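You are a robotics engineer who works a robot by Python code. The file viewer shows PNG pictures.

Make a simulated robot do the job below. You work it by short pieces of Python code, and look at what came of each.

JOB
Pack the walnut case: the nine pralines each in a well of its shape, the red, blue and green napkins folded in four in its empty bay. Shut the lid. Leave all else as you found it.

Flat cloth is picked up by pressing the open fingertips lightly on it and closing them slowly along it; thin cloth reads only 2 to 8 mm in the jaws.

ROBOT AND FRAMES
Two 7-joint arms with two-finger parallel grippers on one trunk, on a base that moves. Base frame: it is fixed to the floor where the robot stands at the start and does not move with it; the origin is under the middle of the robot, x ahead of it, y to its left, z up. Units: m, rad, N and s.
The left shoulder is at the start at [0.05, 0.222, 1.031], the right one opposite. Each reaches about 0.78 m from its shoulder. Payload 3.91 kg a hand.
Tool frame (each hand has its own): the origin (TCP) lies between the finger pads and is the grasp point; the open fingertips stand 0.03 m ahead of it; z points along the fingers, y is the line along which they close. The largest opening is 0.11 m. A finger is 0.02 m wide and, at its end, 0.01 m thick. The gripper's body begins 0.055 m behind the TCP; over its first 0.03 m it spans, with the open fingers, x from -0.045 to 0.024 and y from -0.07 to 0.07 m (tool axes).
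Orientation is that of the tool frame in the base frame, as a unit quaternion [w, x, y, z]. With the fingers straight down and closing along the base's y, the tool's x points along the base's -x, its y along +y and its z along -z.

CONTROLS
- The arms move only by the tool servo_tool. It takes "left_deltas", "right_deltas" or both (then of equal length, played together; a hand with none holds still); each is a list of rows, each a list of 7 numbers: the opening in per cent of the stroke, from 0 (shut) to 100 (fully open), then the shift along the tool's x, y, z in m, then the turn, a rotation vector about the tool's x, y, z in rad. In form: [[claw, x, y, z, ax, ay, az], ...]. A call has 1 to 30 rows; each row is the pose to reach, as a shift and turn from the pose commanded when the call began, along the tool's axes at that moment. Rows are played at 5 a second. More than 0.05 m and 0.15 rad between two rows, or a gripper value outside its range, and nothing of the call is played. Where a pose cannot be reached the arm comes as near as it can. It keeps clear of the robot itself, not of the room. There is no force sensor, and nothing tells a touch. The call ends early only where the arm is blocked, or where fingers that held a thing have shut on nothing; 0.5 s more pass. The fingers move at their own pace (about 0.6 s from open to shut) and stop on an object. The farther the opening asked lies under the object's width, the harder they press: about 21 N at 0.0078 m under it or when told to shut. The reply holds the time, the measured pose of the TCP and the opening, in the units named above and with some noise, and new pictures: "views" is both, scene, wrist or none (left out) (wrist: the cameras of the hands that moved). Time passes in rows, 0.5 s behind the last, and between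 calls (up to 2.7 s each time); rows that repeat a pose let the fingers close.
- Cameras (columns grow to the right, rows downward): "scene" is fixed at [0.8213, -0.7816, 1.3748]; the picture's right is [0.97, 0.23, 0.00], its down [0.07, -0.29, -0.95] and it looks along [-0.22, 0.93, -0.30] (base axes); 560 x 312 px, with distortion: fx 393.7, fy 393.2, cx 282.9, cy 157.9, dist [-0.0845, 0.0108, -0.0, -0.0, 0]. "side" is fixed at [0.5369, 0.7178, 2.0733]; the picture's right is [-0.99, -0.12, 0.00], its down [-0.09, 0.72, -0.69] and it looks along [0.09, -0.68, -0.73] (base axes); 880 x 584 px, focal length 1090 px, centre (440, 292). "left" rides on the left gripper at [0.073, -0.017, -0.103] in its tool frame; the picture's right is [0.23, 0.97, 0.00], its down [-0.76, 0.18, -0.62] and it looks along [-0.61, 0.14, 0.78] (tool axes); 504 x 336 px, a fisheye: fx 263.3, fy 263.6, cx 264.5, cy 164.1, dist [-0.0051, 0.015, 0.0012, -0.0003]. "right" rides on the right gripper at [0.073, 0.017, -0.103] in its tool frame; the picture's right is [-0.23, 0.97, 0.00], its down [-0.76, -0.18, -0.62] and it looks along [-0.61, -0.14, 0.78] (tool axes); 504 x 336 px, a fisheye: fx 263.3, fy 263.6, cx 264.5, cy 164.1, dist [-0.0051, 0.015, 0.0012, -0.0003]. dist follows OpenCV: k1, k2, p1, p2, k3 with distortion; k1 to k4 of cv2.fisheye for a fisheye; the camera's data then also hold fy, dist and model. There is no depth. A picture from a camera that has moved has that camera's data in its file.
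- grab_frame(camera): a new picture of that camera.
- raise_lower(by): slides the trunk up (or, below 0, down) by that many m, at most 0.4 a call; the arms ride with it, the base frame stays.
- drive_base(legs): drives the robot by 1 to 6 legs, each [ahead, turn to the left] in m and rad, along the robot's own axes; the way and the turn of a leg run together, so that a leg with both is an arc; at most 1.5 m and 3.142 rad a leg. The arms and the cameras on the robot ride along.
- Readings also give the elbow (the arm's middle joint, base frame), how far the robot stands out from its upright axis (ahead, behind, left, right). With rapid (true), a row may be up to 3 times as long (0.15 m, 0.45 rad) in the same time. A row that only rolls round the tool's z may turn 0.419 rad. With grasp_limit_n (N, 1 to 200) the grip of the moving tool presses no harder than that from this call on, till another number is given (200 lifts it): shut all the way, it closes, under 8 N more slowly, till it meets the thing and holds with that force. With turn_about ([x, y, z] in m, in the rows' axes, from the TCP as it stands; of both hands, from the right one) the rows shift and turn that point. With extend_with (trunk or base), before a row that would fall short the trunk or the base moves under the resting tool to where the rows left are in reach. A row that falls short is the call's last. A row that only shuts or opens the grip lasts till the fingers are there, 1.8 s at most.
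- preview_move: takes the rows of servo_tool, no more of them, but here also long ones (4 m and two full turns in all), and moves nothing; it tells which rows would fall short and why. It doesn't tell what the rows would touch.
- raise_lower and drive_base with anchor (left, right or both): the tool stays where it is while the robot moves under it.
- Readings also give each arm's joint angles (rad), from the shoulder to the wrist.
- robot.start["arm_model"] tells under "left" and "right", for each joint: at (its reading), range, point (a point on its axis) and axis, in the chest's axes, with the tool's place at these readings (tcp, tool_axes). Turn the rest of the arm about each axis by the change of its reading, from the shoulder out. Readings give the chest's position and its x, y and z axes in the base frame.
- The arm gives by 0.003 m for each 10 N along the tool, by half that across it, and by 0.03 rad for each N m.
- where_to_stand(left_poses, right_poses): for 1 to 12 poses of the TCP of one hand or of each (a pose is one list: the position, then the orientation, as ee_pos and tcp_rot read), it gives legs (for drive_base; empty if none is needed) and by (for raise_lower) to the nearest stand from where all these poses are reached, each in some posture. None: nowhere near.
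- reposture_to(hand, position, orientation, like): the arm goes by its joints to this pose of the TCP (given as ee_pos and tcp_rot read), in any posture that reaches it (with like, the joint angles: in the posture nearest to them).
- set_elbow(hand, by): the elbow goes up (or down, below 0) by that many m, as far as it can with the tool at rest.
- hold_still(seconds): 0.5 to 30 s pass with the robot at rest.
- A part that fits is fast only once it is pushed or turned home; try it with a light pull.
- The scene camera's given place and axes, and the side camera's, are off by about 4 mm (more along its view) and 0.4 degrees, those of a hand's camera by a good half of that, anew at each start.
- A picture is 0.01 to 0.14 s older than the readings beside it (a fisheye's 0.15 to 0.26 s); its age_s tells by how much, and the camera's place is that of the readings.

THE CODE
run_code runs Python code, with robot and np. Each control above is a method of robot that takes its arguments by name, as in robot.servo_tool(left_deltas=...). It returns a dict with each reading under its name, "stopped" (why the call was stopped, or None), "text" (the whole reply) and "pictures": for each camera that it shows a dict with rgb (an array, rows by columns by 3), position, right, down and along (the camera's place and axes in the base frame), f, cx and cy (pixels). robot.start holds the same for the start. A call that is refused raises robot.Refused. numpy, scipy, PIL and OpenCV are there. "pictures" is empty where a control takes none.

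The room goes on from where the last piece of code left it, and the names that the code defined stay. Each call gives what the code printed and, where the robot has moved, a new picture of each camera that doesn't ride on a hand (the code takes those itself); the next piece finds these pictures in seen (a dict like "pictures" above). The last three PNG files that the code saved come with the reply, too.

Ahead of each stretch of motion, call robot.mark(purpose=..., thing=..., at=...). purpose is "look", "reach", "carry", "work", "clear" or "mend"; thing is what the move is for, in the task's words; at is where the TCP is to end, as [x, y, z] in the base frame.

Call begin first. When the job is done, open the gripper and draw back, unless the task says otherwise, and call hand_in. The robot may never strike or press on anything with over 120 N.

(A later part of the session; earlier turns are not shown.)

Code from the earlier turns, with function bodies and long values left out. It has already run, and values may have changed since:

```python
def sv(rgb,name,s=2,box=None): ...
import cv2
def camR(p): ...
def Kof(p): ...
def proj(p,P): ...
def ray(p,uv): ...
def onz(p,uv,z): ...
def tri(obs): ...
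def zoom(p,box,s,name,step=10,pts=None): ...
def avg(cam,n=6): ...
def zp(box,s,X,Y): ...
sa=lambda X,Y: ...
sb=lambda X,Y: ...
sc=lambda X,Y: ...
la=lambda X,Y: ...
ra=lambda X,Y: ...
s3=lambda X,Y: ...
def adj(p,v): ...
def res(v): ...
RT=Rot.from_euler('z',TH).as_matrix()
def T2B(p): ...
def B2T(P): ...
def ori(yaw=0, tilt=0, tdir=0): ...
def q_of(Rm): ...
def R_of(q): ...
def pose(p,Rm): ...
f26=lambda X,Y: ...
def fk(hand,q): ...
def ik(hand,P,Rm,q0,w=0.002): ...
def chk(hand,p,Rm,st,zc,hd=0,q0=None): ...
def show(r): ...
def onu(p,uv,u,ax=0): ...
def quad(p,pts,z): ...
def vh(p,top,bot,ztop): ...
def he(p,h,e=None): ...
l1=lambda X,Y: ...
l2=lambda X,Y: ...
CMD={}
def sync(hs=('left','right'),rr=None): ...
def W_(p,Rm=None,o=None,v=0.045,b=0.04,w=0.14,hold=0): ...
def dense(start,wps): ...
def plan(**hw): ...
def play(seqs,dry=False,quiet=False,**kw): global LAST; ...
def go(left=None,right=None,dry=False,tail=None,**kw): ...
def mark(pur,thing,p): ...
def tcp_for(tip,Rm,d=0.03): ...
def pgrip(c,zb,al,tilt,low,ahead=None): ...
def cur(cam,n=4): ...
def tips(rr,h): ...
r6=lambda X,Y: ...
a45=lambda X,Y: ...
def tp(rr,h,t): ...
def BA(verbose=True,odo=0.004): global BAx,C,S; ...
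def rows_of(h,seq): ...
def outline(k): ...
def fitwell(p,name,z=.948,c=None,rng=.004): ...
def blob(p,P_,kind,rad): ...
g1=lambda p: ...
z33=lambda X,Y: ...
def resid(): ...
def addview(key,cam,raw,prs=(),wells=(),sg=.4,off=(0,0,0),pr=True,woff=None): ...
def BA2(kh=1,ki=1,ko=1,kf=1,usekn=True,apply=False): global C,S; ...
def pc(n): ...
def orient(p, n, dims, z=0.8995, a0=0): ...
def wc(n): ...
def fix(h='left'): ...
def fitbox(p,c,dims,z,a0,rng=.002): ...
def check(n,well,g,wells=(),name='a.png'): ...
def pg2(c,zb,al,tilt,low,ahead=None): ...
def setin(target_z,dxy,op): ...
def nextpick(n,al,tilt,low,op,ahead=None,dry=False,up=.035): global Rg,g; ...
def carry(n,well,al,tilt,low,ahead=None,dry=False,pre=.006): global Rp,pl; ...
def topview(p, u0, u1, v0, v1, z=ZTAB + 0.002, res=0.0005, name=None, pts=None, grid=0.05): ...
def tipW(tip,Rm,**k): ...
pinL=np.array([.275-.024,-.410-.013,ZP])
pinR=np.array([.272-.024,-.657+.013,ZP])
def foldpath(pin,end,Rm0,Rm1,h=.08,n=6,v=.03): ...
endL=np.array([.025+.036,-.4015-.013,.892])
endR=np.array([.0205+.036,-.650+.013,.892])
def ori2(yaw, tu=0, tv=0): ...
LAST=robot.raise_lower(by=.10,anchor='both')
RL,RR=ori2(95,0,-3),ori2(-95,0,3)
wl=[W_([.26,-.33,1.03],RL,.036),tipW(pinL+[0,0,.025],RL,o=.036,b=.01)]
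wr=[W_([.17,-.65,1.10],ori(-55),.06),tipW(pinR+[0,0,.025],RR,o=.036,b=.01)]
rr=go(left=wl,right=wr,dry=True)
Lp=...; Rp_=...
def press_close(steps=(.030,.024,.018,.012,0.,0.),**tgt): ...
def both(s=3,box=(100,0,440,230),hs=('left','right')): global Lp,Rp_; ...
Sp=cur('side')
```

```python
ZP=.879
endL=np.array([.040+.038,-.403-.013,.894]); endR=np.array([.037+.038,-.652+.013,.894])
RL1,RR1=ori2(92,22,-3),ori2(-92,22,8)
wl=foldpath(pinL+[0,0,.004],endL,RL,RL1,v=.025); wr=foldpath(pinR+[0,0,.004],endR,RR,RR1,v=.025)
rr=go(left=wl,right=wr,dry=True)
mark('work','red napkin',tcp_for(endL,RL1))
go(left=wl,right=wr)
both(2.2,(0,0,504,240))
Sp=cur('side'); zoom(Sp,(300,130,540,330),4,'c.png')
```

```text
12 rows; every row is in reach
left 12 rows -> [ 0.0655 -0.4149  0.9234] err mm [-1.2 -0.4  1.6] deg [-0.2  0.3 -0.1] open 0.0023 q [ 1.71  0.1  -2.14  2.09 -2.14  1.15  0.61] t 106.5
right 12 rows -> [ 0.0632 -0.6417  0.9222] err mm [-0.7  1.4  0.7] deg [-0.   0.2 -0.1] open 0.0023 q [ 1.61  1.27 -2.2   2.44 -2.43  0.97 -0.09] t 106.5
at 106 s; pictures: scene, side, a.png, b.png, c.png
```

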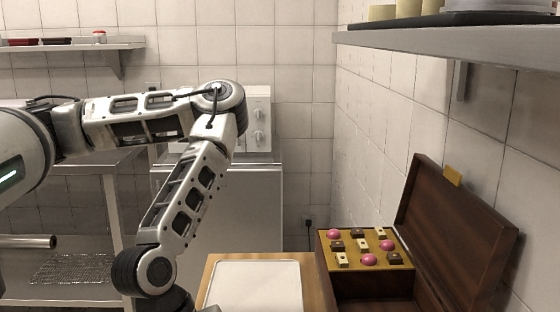

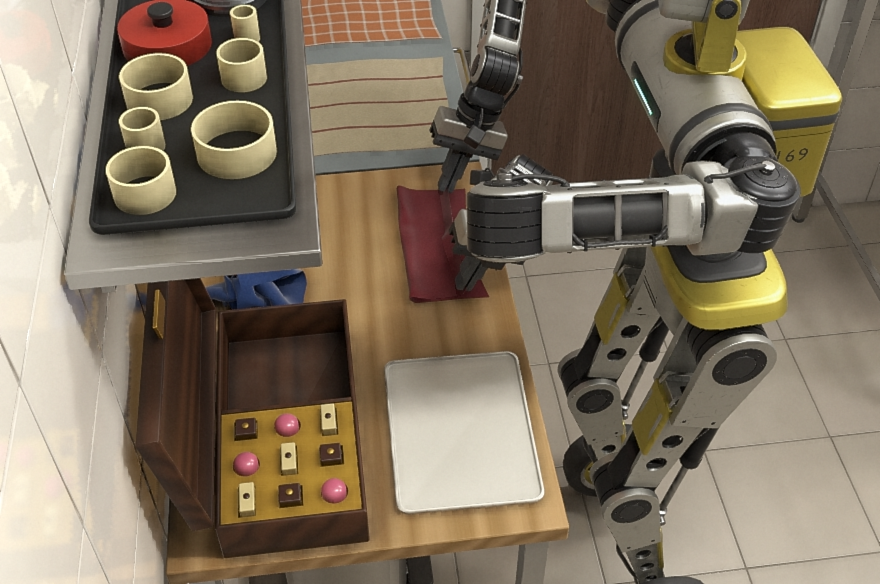

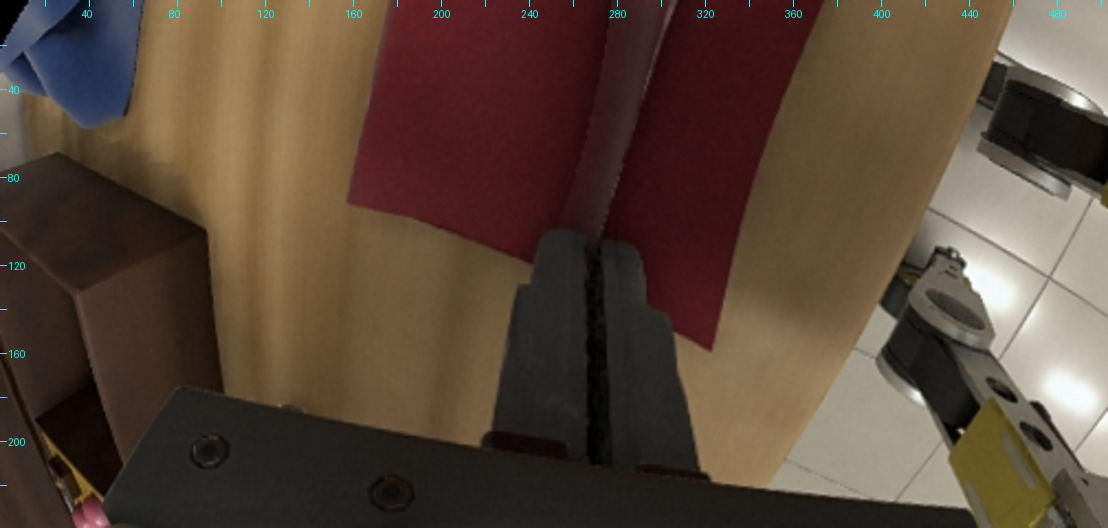

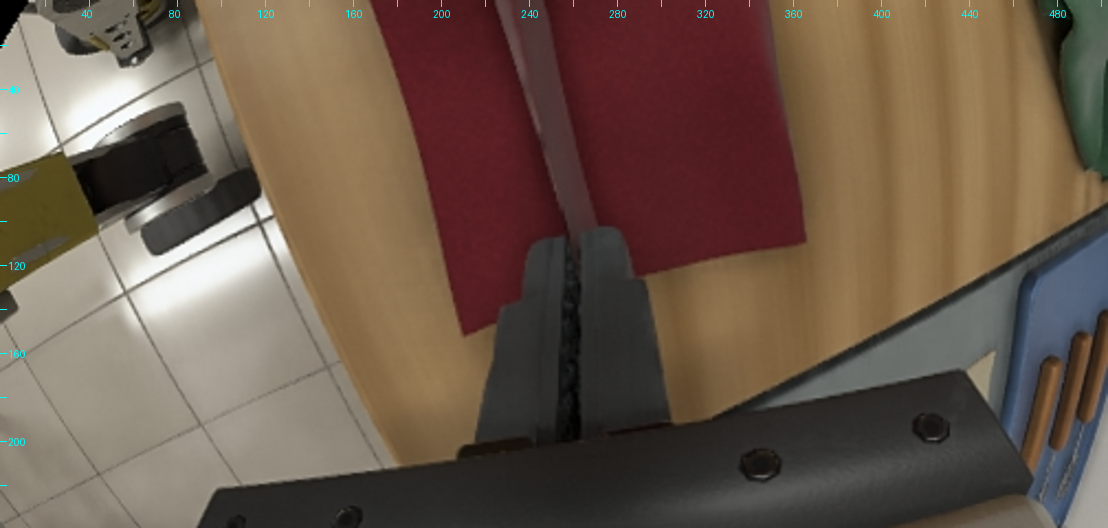

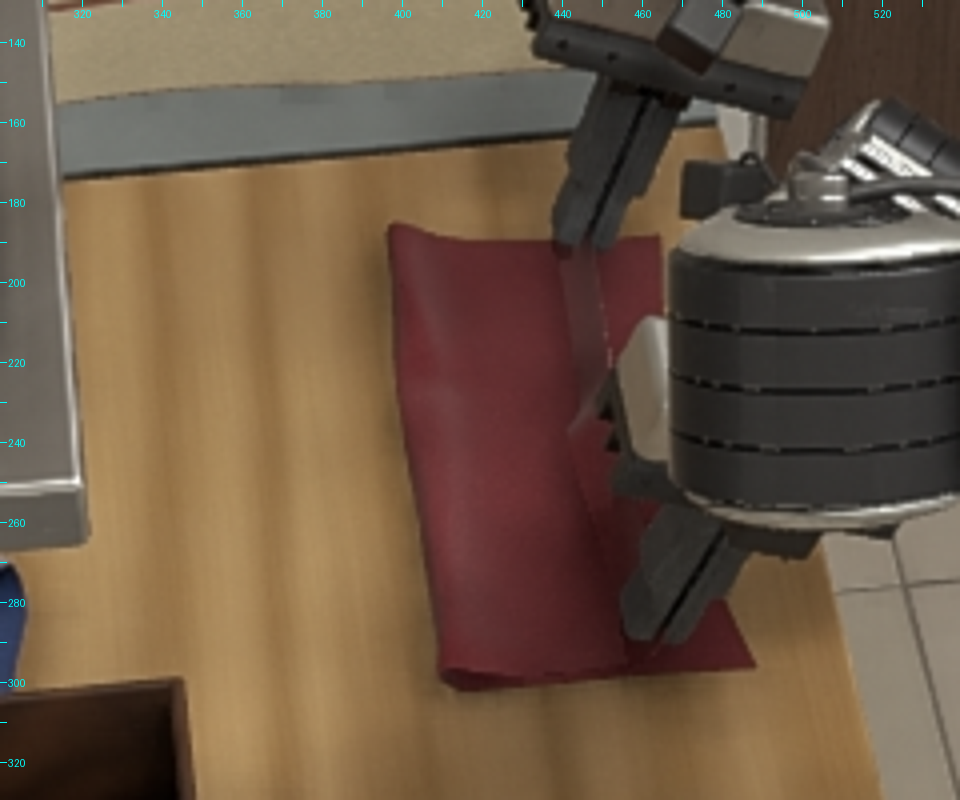

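```python
mark('clear','red napkin',CMD['left'][0]+[-.015,0,.006])
go(left=[W_(CMD['left'][0]+[-.003,0,.003],o=.032,v=.003),W_(CMD['left'][0]+[-.015,0,.006],o=.036,v=.006)],right=[W_(CMD['right'][0]+[-.003,0,.003],o=.032,v=.003),W_(CMD['right'][0]+[-.015,0,.006],ori2(-92,18,12),o=.036,v=.006)])
both(2.2,(0,0,504,240))
Sp=cur('side'); zoom(Sp,(300,130,540,330),4,'c.png')
```

```text
left 5 rows -> [ 0.0509 -0.4146  0.9294] err mm [-0.9 -0.2  1.6] deg [-0.2  0.1  0. ] open 0.0359 q [ 1.73  0.09 -2.13  2.14 -2.14  1.18  0.66] t 108.1
right 5 rows -> [ 0.0479 -0.6428  0.9286] err mm [-0.9  0.4  1.1] deg [-0.2 -0.1  0. ] open 0.0366 q [ 1.64  1.36 -2.2   2.45 -2.28  0.92 -0.23] t 108.1
at 108 s; pictures: scene, side, a.png, b.png, c.png
```

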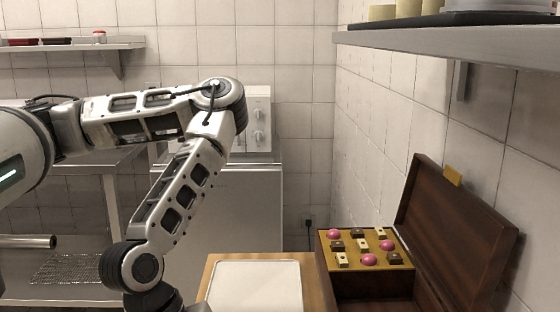

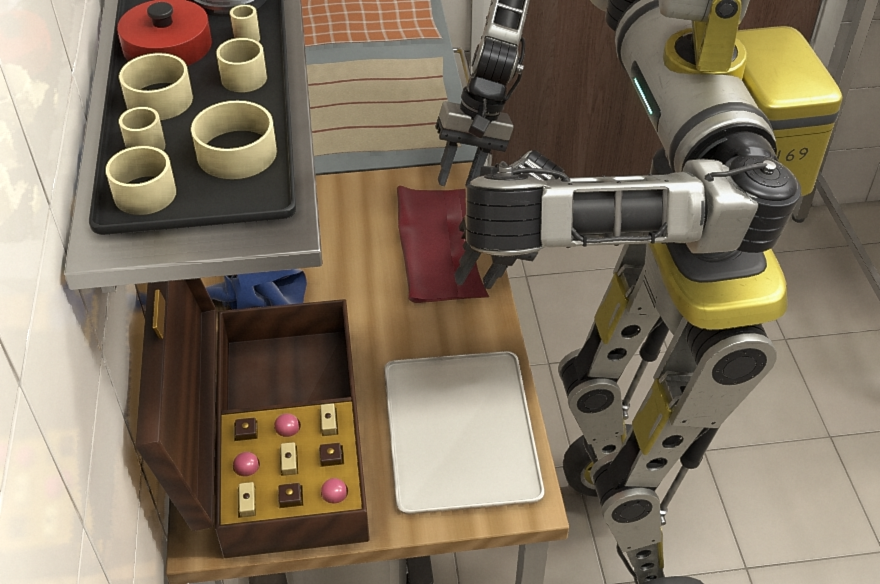

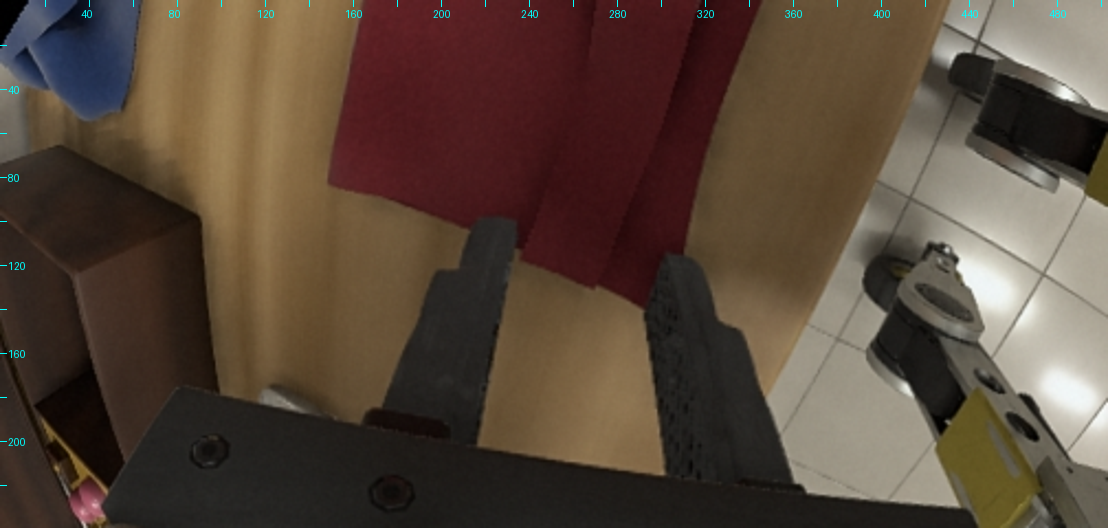

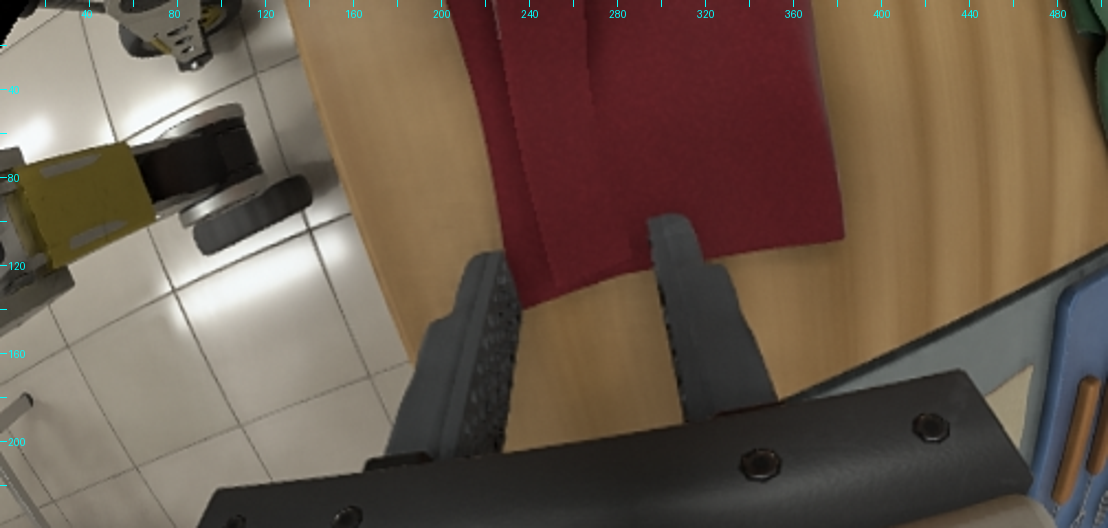

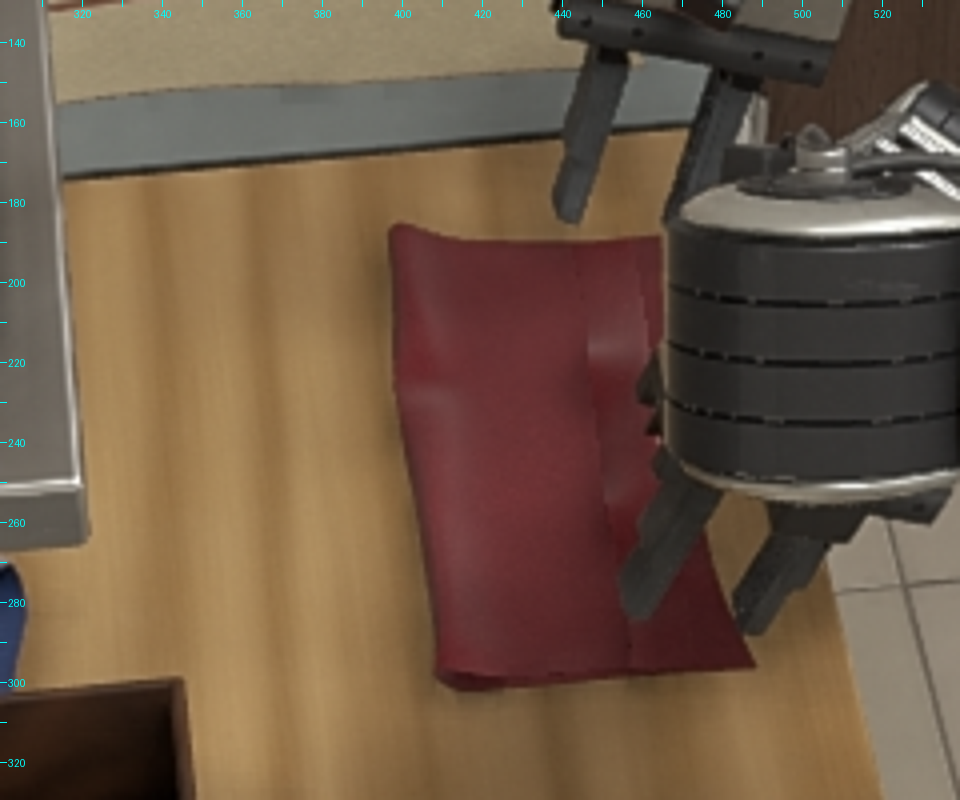

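```python
Lp=cur('left',8); Rp_=cur('right',8); Sp=cur('side',8)
def enh(p,g=.55,lo=None):
    q=dict(p); im=p['rgb'].astype(float)/255; q['rgb']=(np.clip(im*1.5,0,1)**g*255).astype(np.uint8); return q
def clahe(p,c=3):
    q=dict(p); lab=cv2.cvtColor(p['rgb'],cv2.COLOR_RGB2LAB); lab[...,0]=cv2.createCLAHE(c,(6,6)).apply(lab[...,0]); q['rgb']=cv2.cvtColor(lab,cv2.COLOR_LAB2RGB); return q
zoom(clahe(Lp),(140,0,360,170),5,'a.png'); zoom(clahe(Rp_),(180,0,400,170),5,'b.png'); zoom(clahe(Sp),(385,170,505,315),7,'c.png')
print(Lp['age_s'])
```

```text
0.202
at 108 s; pictures: a.png, b.png, c.png
```

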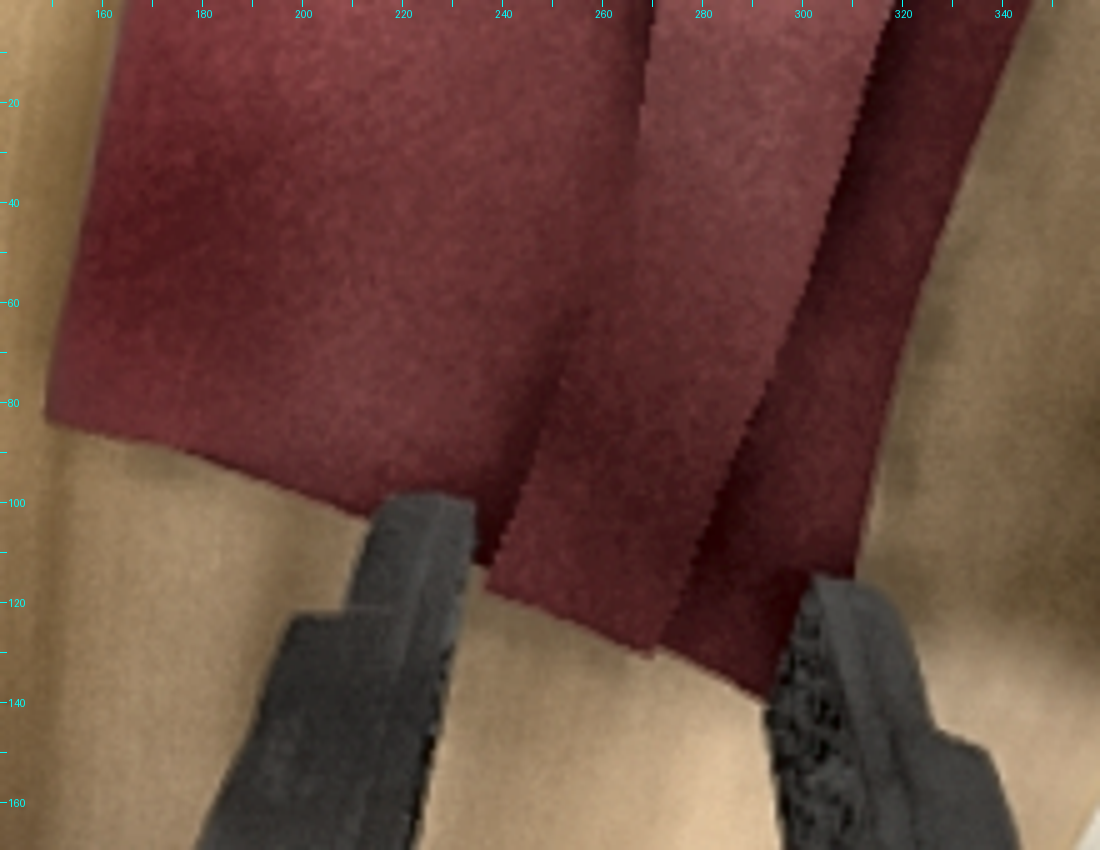

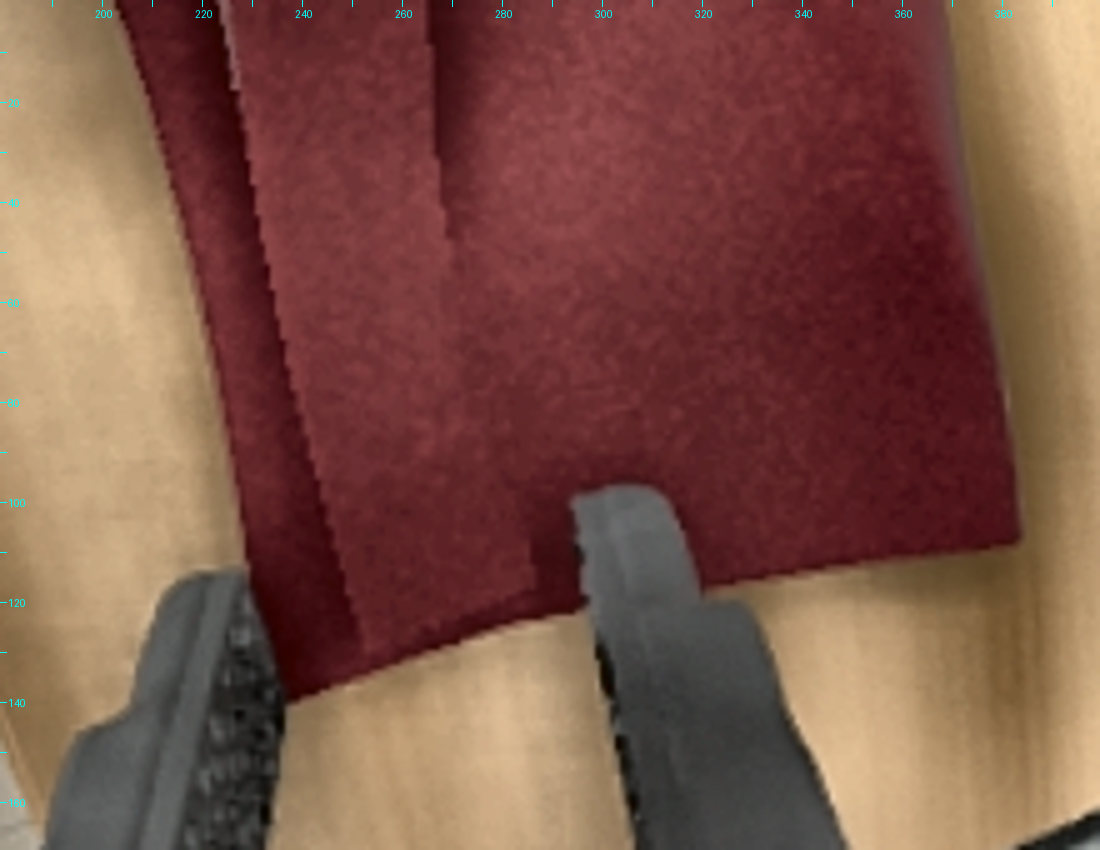

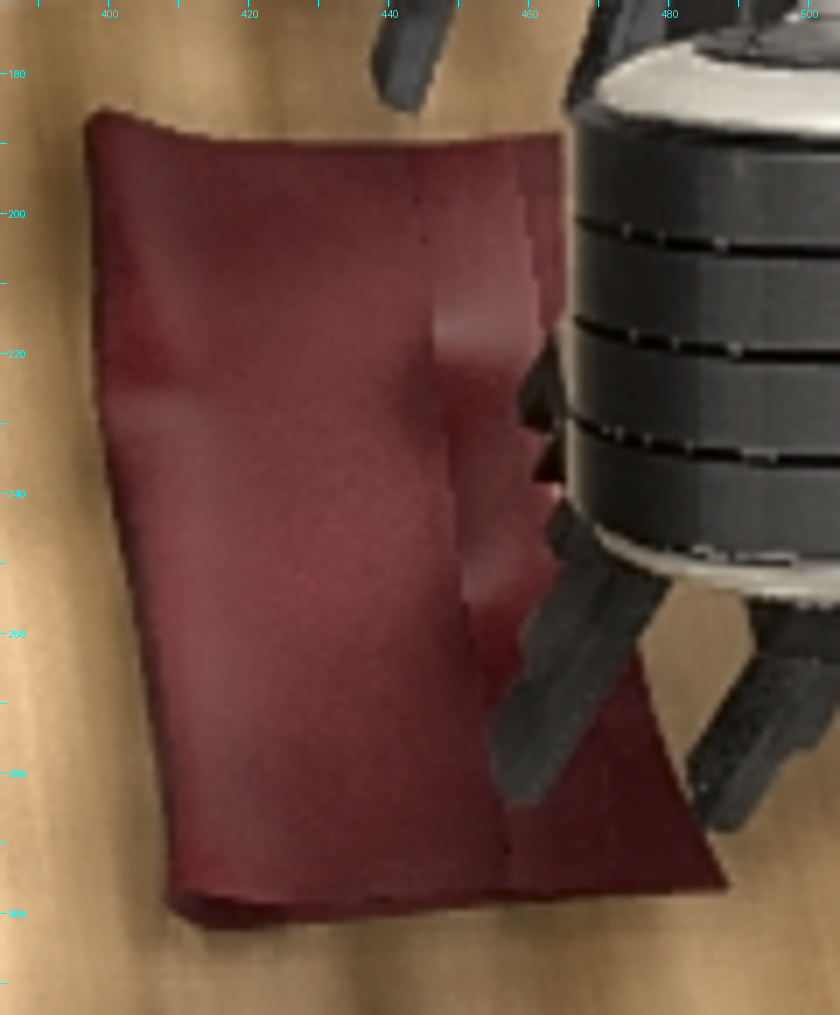

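```python
topview(clahe(Lp),0,.2,-.52,-.36,z=.883,name='a.png',res=.00025,grid=.02);topview(clahe(Rp_),0,.2,-.70,-.54,z=.883,name='b.png',res=.00025,grid=.02)
topview(clahe(Sp),0,.2,-.70,-.36,z=.883,name='c.png',res=.0003,grid=.02)
```

```text
at 108 s; pictures: a.png, b.png, c.png
```

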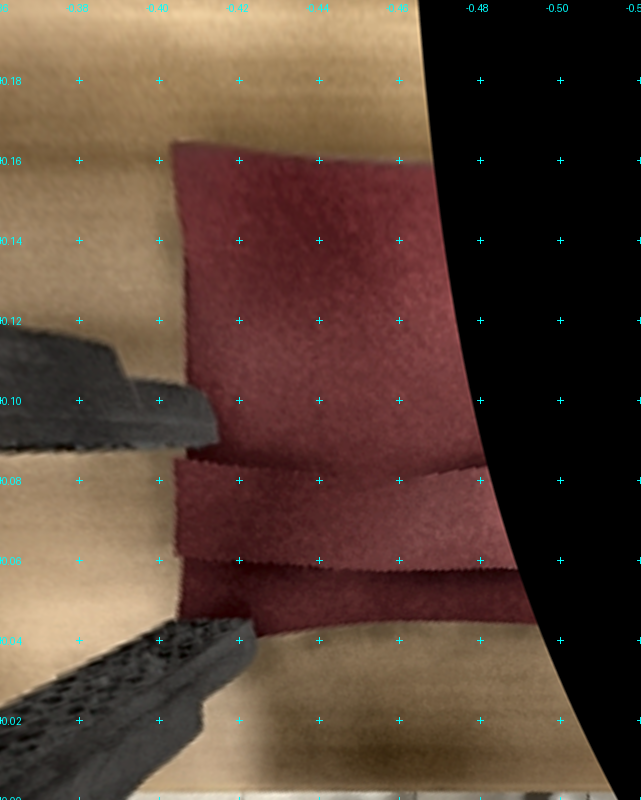

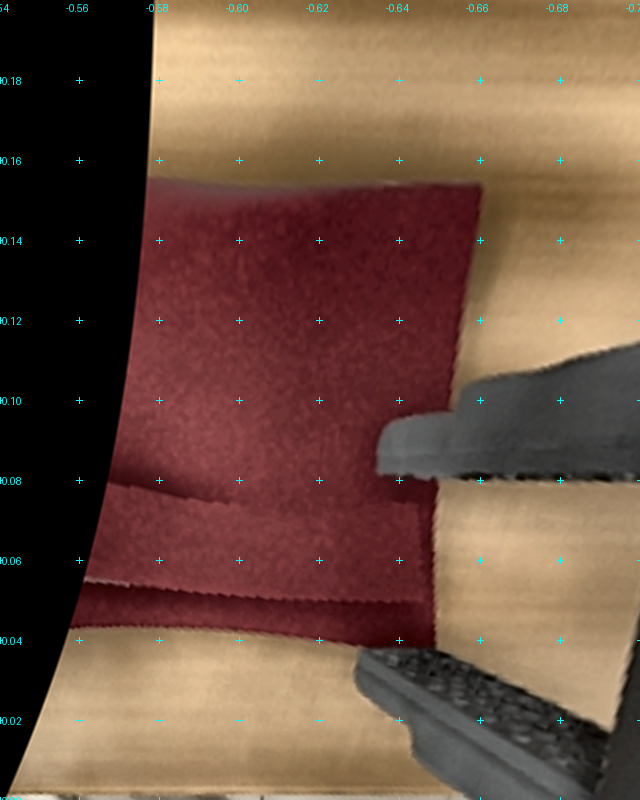

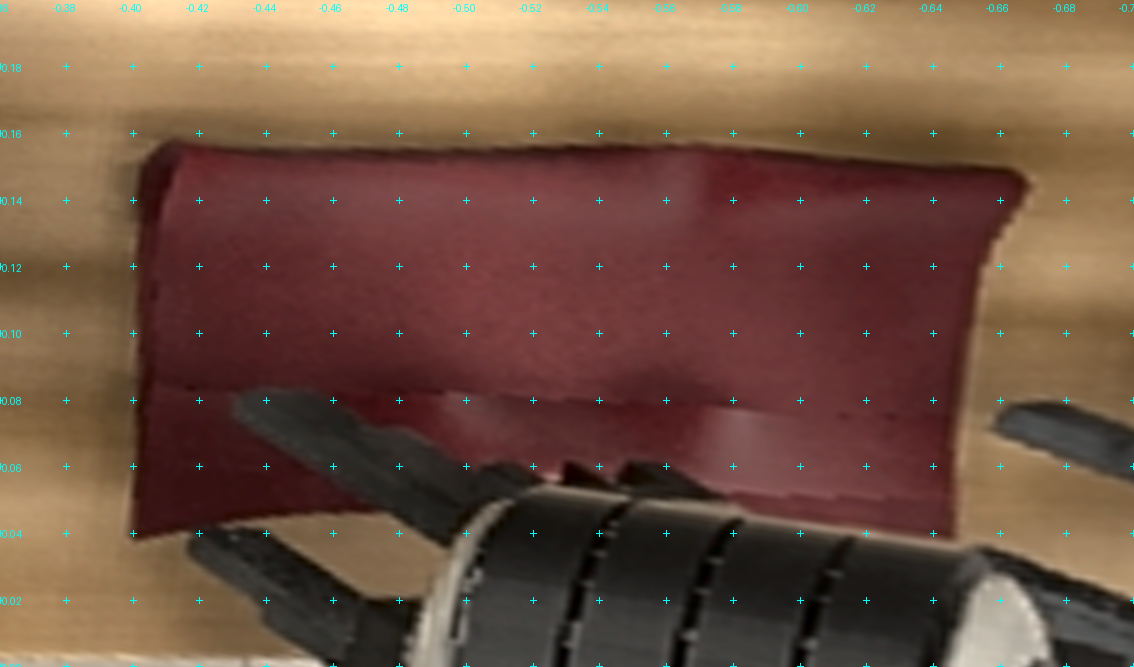

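```python
def close_rows(hs,o0,o1=0.,step=.004,extra=1):
    n=int(np.ceil(abs(o0-o1)/step)); os_=list(np.linspace(o0,o1,n+1)[1:])
    return {h:[(CMD[h][0]+[0,0,.0003*(i%2)],CMD[h][1],o) for i,o in enumerate(os_)]+[(CMD[h][0]+[0,0,.0003*((n-1)%2)],CMD[h][1],o1)]*extra for h in hs}
pL=np.array([.111,-.419,.8805]); pR=np.array([.100,-.638,.8805])
RL,RR=ori2(93,0,-3),ori2(-93,0,3)
mark('mend','red napkin',tcp_for(pL,RL))
go(left=[tipW([.075,-.417,.915],ori2(92,12,-3),o=.034,v=.02,b=.02),tipW(pL+[0,0,.028],RL,v=.02,b=.012),tipW(pL,RL,v=.01)],
   right=[tipW([.07,-.638,.915],ori2(-92,10,8),o=.034,v=.02,b=.02),tipW(pR+[0,0,.028],RR,v=.02,b=.012),tipW(pR,RR,v=.01)])
play(close_rows(('left','right'),.034))
both(2.2,(0,0,504,240))
Sp=cur('side'); zoom(clahe(Sp),(300,130,540,330),4,'c.png')
```

```text
left 7 rows -> [ 0.1104 -0.4179  0.9126] err mm [-0.6 -0.5  2.1] deg [ 0.   0.2 -0.1] open 0.0329 q [ 1.63  0.17 -2.04  1.7  -1.55  1.05 -0.04] t 109.9
right 7 rows -> [ 0.0993 -0.639   0.9125] err mm [-0.7  0.5  2. ] deg [-0.1 -0.   0.1] open 0.0335 q [ 1.66  1.   -2.12  2.07 -1.74  1.09 -0.4 ] t 109.9
left 10 rows -> [ 0.11   -0.418   0.9126] err mm [-1.  -0.6  2.1] deg [ 0.   0.2 -0.1] open 0.0021 q [ 1.63  0.17 -2.04  1.7  -1.56  1.05 -0.04] t 117.7
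right 10 rows -> [ 0.0992 -0.6386  0.9127] err mm [-0.8  1.   2.2] deg [ 0.1  0.1 -0.1] open 0.0025 q [ 1.66  1.   -2.11  2.07 -1.74  1.09 -0.4 ] t 117.7
at 118 s; pictures: scene, side, a.png, b.png, c.png
```

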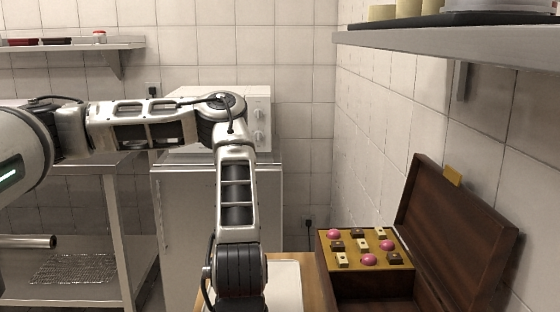

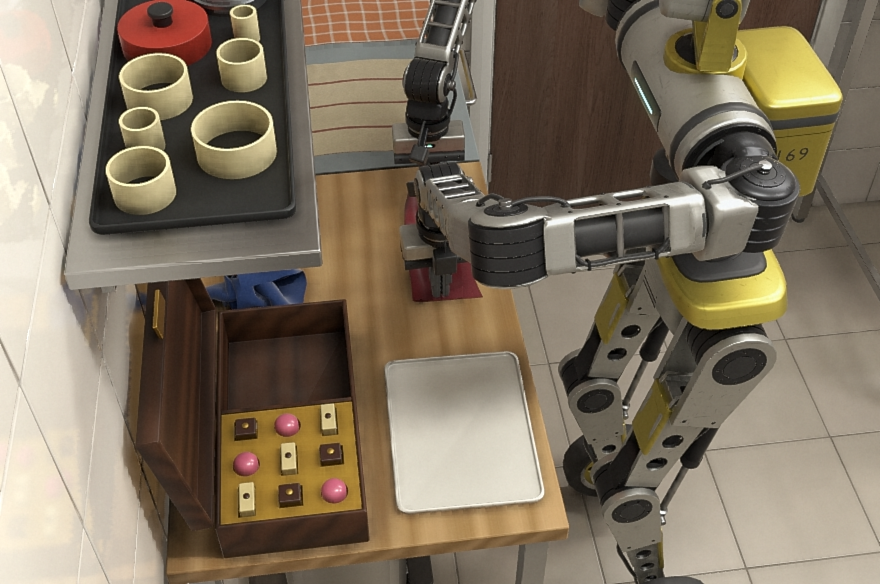

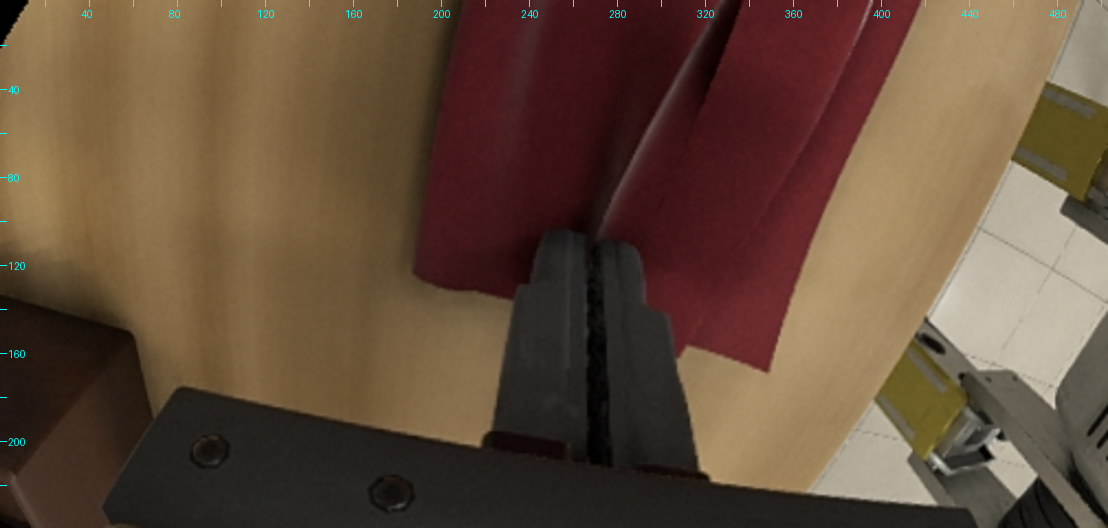

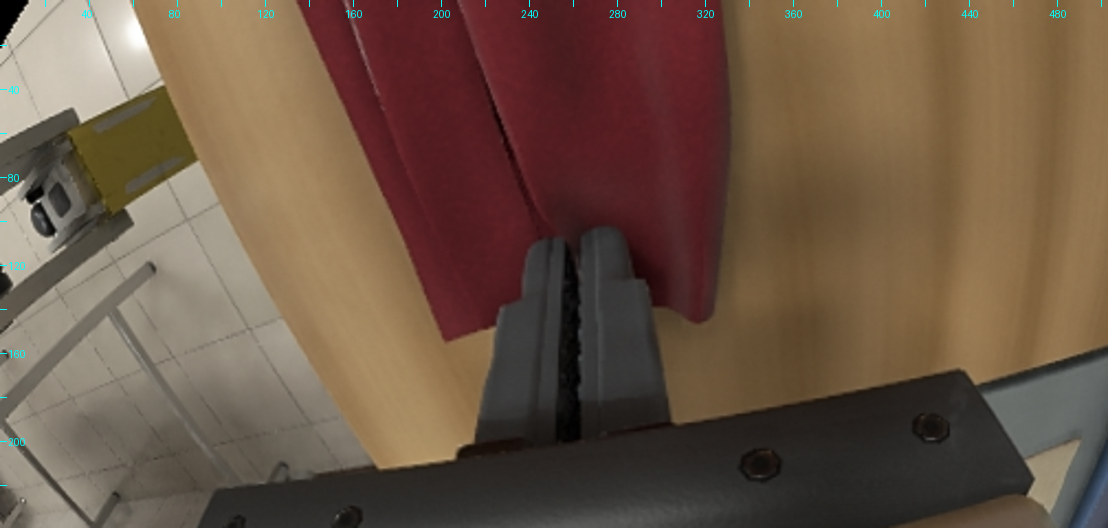

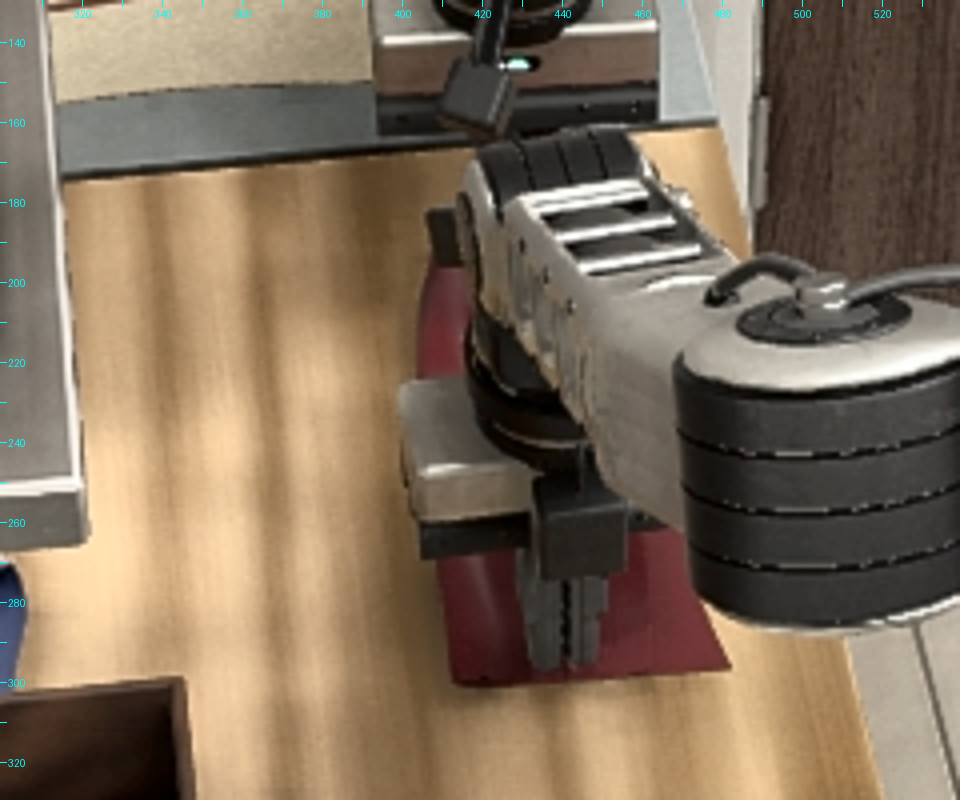

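```python
go(left=[tipW(pL+[-.012,0,.045],RL,v=.015)],right=[tipW(pR+[-.008,0,.045],RR,v=.015)])
both(2.2,(0,0,504,240))
Sp=cur('side'); zoom(clahe(Sp),(380,200,520,330),6,'c.png')
```

```text
left 5 rows -> [ 0.0985 -0.4174  0.9568] err mm [-0.5  0.   1.3] deg [-0.1  0.2 -0.1] open 0.0021 q [ 1.74  0.2  -2.    1.8  -1.49  1.1  -0.01] t 119.1
right 5 rows -> [ 0.0908 -0.6394  0.9559] err mm [-1.2  0.2  0.4] deg [ 0.1  0.3 -0. ] open 0.0025 q [ 1.75  1.07 -2.06  2.15 -1.66  1.2  -0.4 ] t 119.1
at 119 s; pictures: scene, side, a.png, b.png, c.png
```

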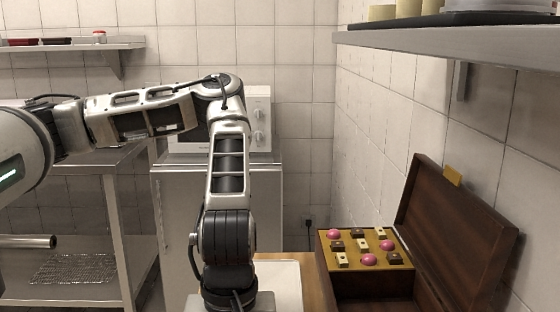

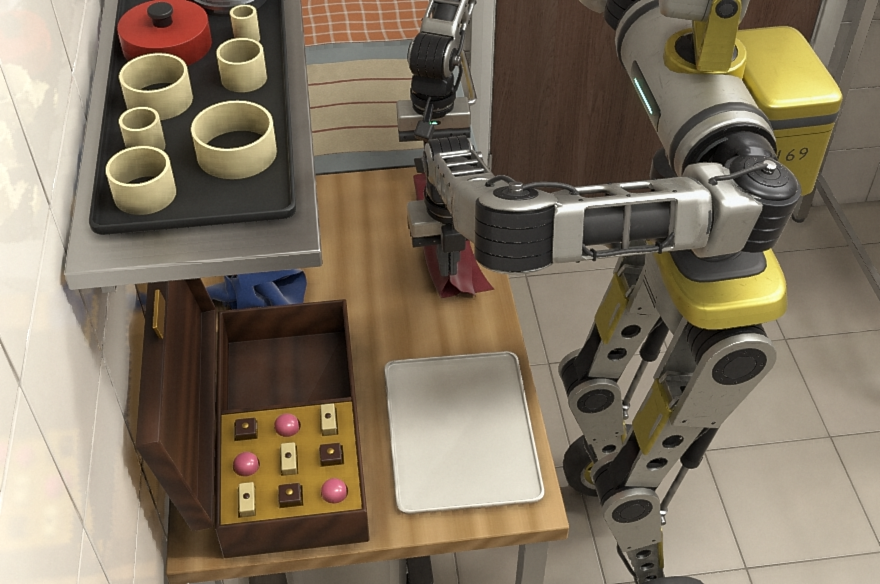

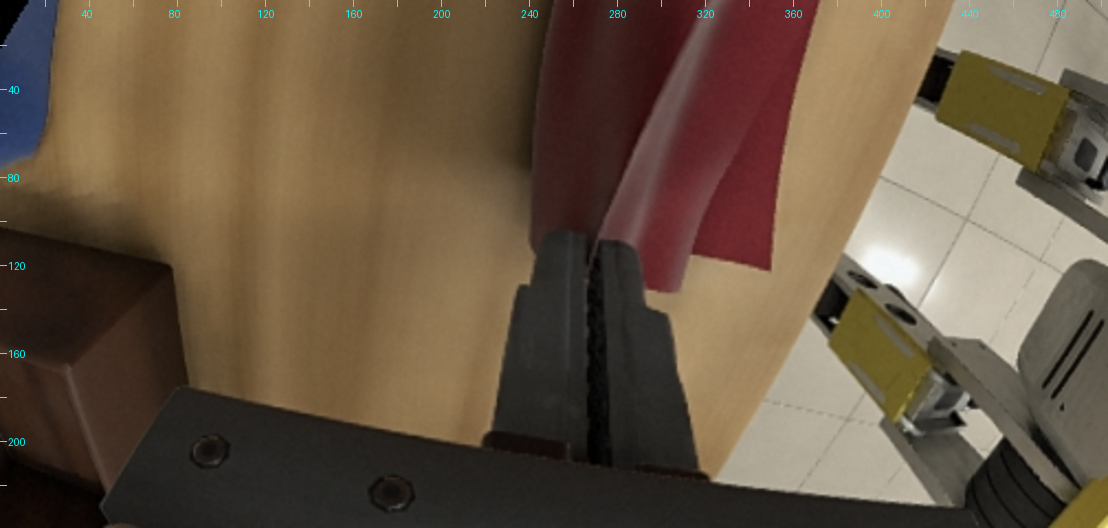

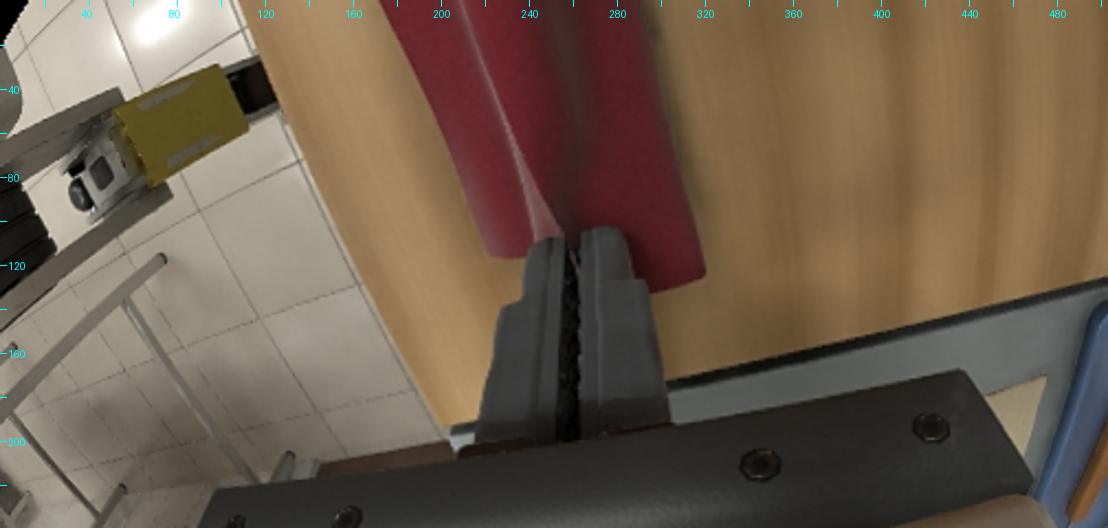

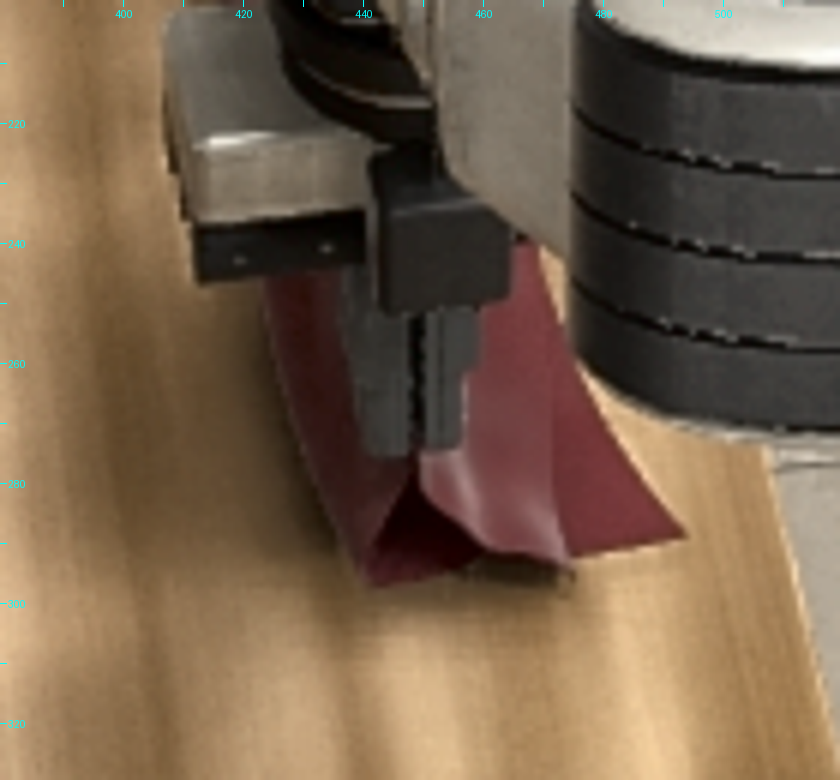

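```python
pL2=np.array([.113,-.419,.8835]); pR2=np.array([.107,-.638,.8835])
go(left=[tipW(pL2,RL,v=.01)],right=[tipW(pR2,RR,v=.01)])
both(2.2,(0,0,504,240))
Sp=cur('side'); zoom(clahe(Sp),(380,200,520,330),6,'c.png')
topview(clahe(Lp),0,.2,-.52,-.36,z=.881,name='a.png',res=.00025,grid=.02);topview(clahe(Rp_),0,.2,-.70,-.54,z=.881,name='b.png',res=.00025,grid=.02)
```

```text
left 6 rows -> [ 0.1128 -0.4181  0.9146] err mm [-0.2 -0.7  1.1] deg [ 0.   0.2 -0.1] open 0.0021 q [ 1.64  0.17 -2.05  1.7  -1.54  1.05 -0.05] t 120.7
right 6 rows -> [ 0.1063 -0.6394  0.914 ] err mm [-0.7  0.1  0.5] deg [ 0.1  0.3 -0. ] open 0.0025 q [ 1.64  1.   -2.08  2.05 -1.72  1.11 -0.42] t 120.7
at 121 s; pictures: scene, side, c.png, a.png, b.png
```

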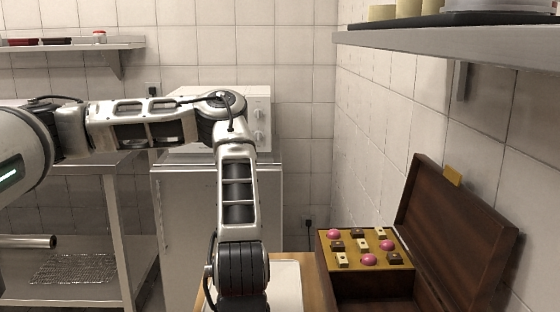

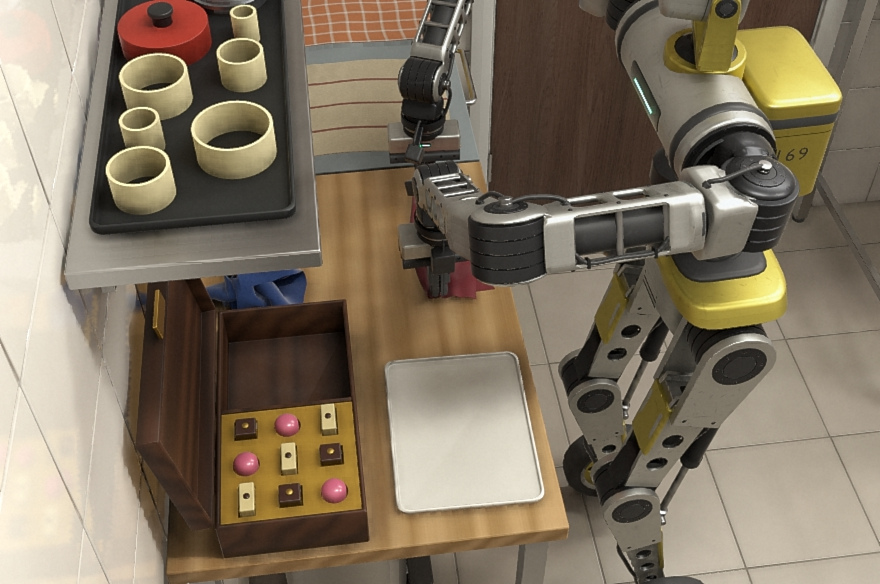

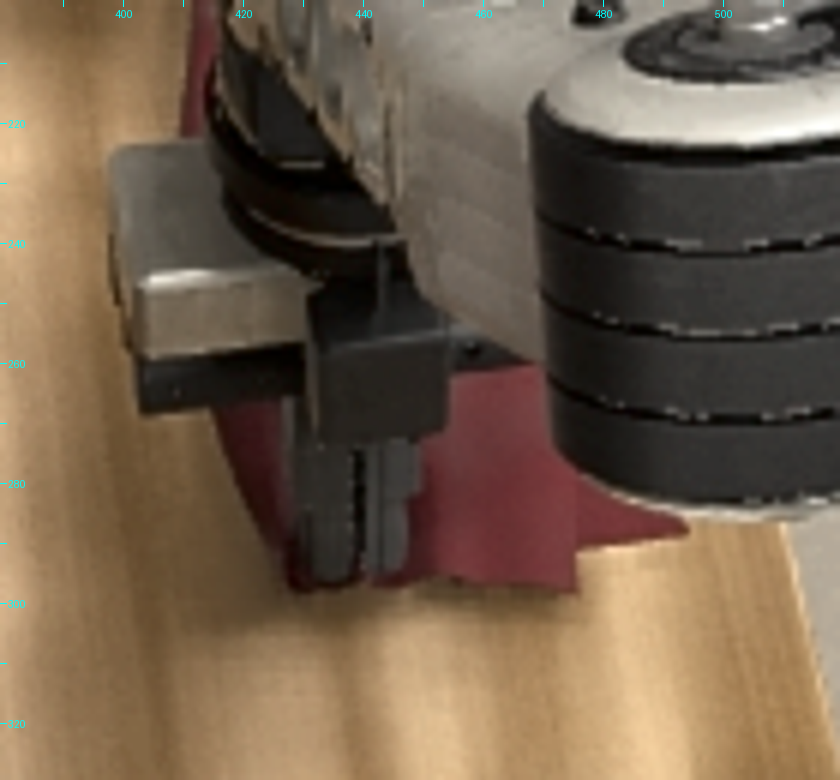

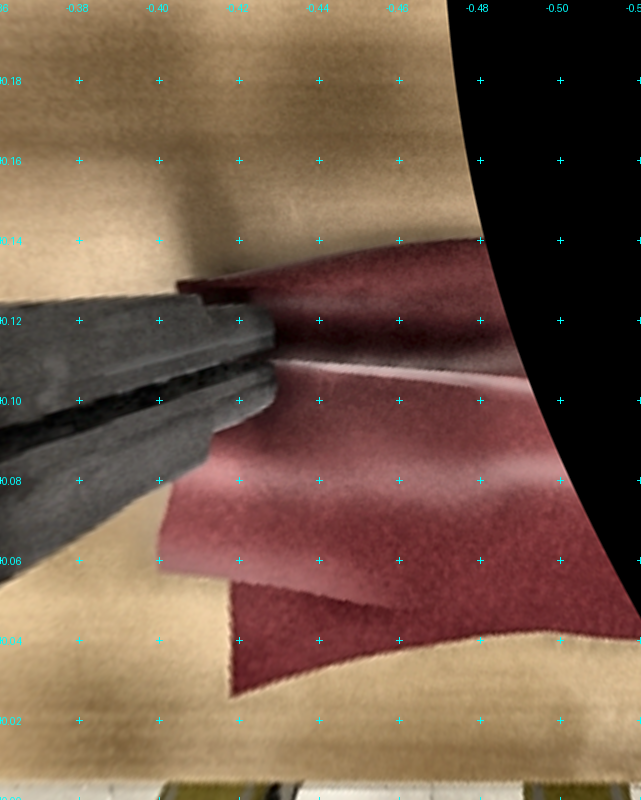

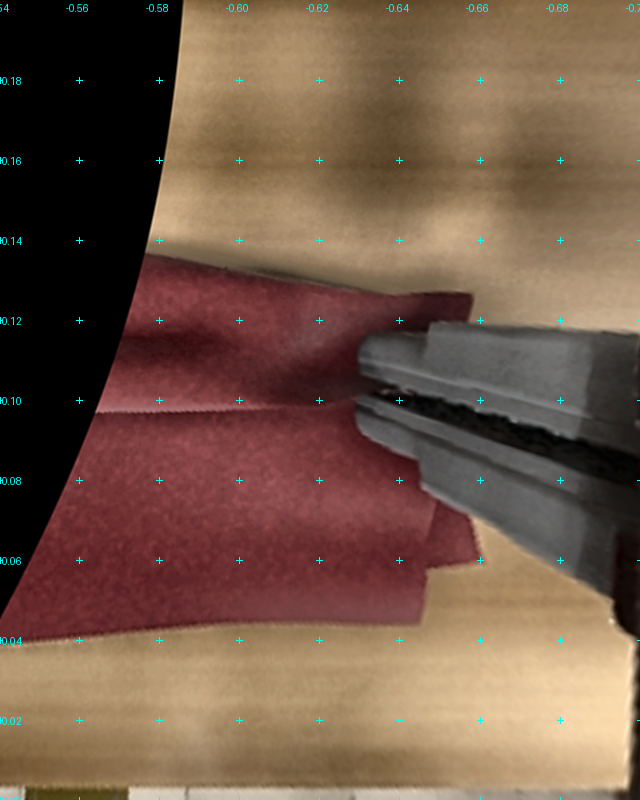

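```python
def spread(hs,z,o1,n=4,lift=.03,o2=None):
    sq={}
    for h in hs:
        p0,Rm,_=CMD[h]; tipz=(p0+RT.T@Rm[:,2]*.03)[2]; p1=p0+[0,0,z-tipz]
        sq[h]=[(p1,Rm,0.)]+[(p1,Rm,o) for o in np.linspace(0,o1,n+1)[1:]]
        if lift: sq[h]+=[(p1+[0,0,lift*k],Rm,o1 if o2 is None or k<1 else o2) for k in (.25,.65,1)]
    return play(sq)
spread(('left','right'),.881,.036,n=3,lift=.04)
both(2.2,(0,0,504,240))
Sp=cur('side'); zoom(clahe(Sp),(380,200,520,330),6,'c.png')
topview(clahe(Lp),0,.2,-.52,-.36,z=.881,name='a.png',res=.00025,grid=.02);topview(clahe(Rp_),0,.2,-.70,-.54,z=.881,name='b.png',res=.00025,grid=.02)
```

```text
left 7 rows -> [ 0.1127 -0.4176  0.9521] err mm [-0.3 -0.1  1.1] deg [-0.1  0.2 -0.1] open 0.036 q [ 1.71  0.19 -1.99  1.74 -1.48  1.11 -0.06] t 132.5
right 7 rows -> [ 0.1056 -0.6392  0.9517] err mm [-1.4  0.4  0.7] deg [-0.   0.2  0.1] open 0.0363 q [ 1.71  1.04 -2.03  2.09 -1.65  1.2  -0.44] t 132.5
at 132 s; pictures: scene, side, c.png, a.png, b.png
```

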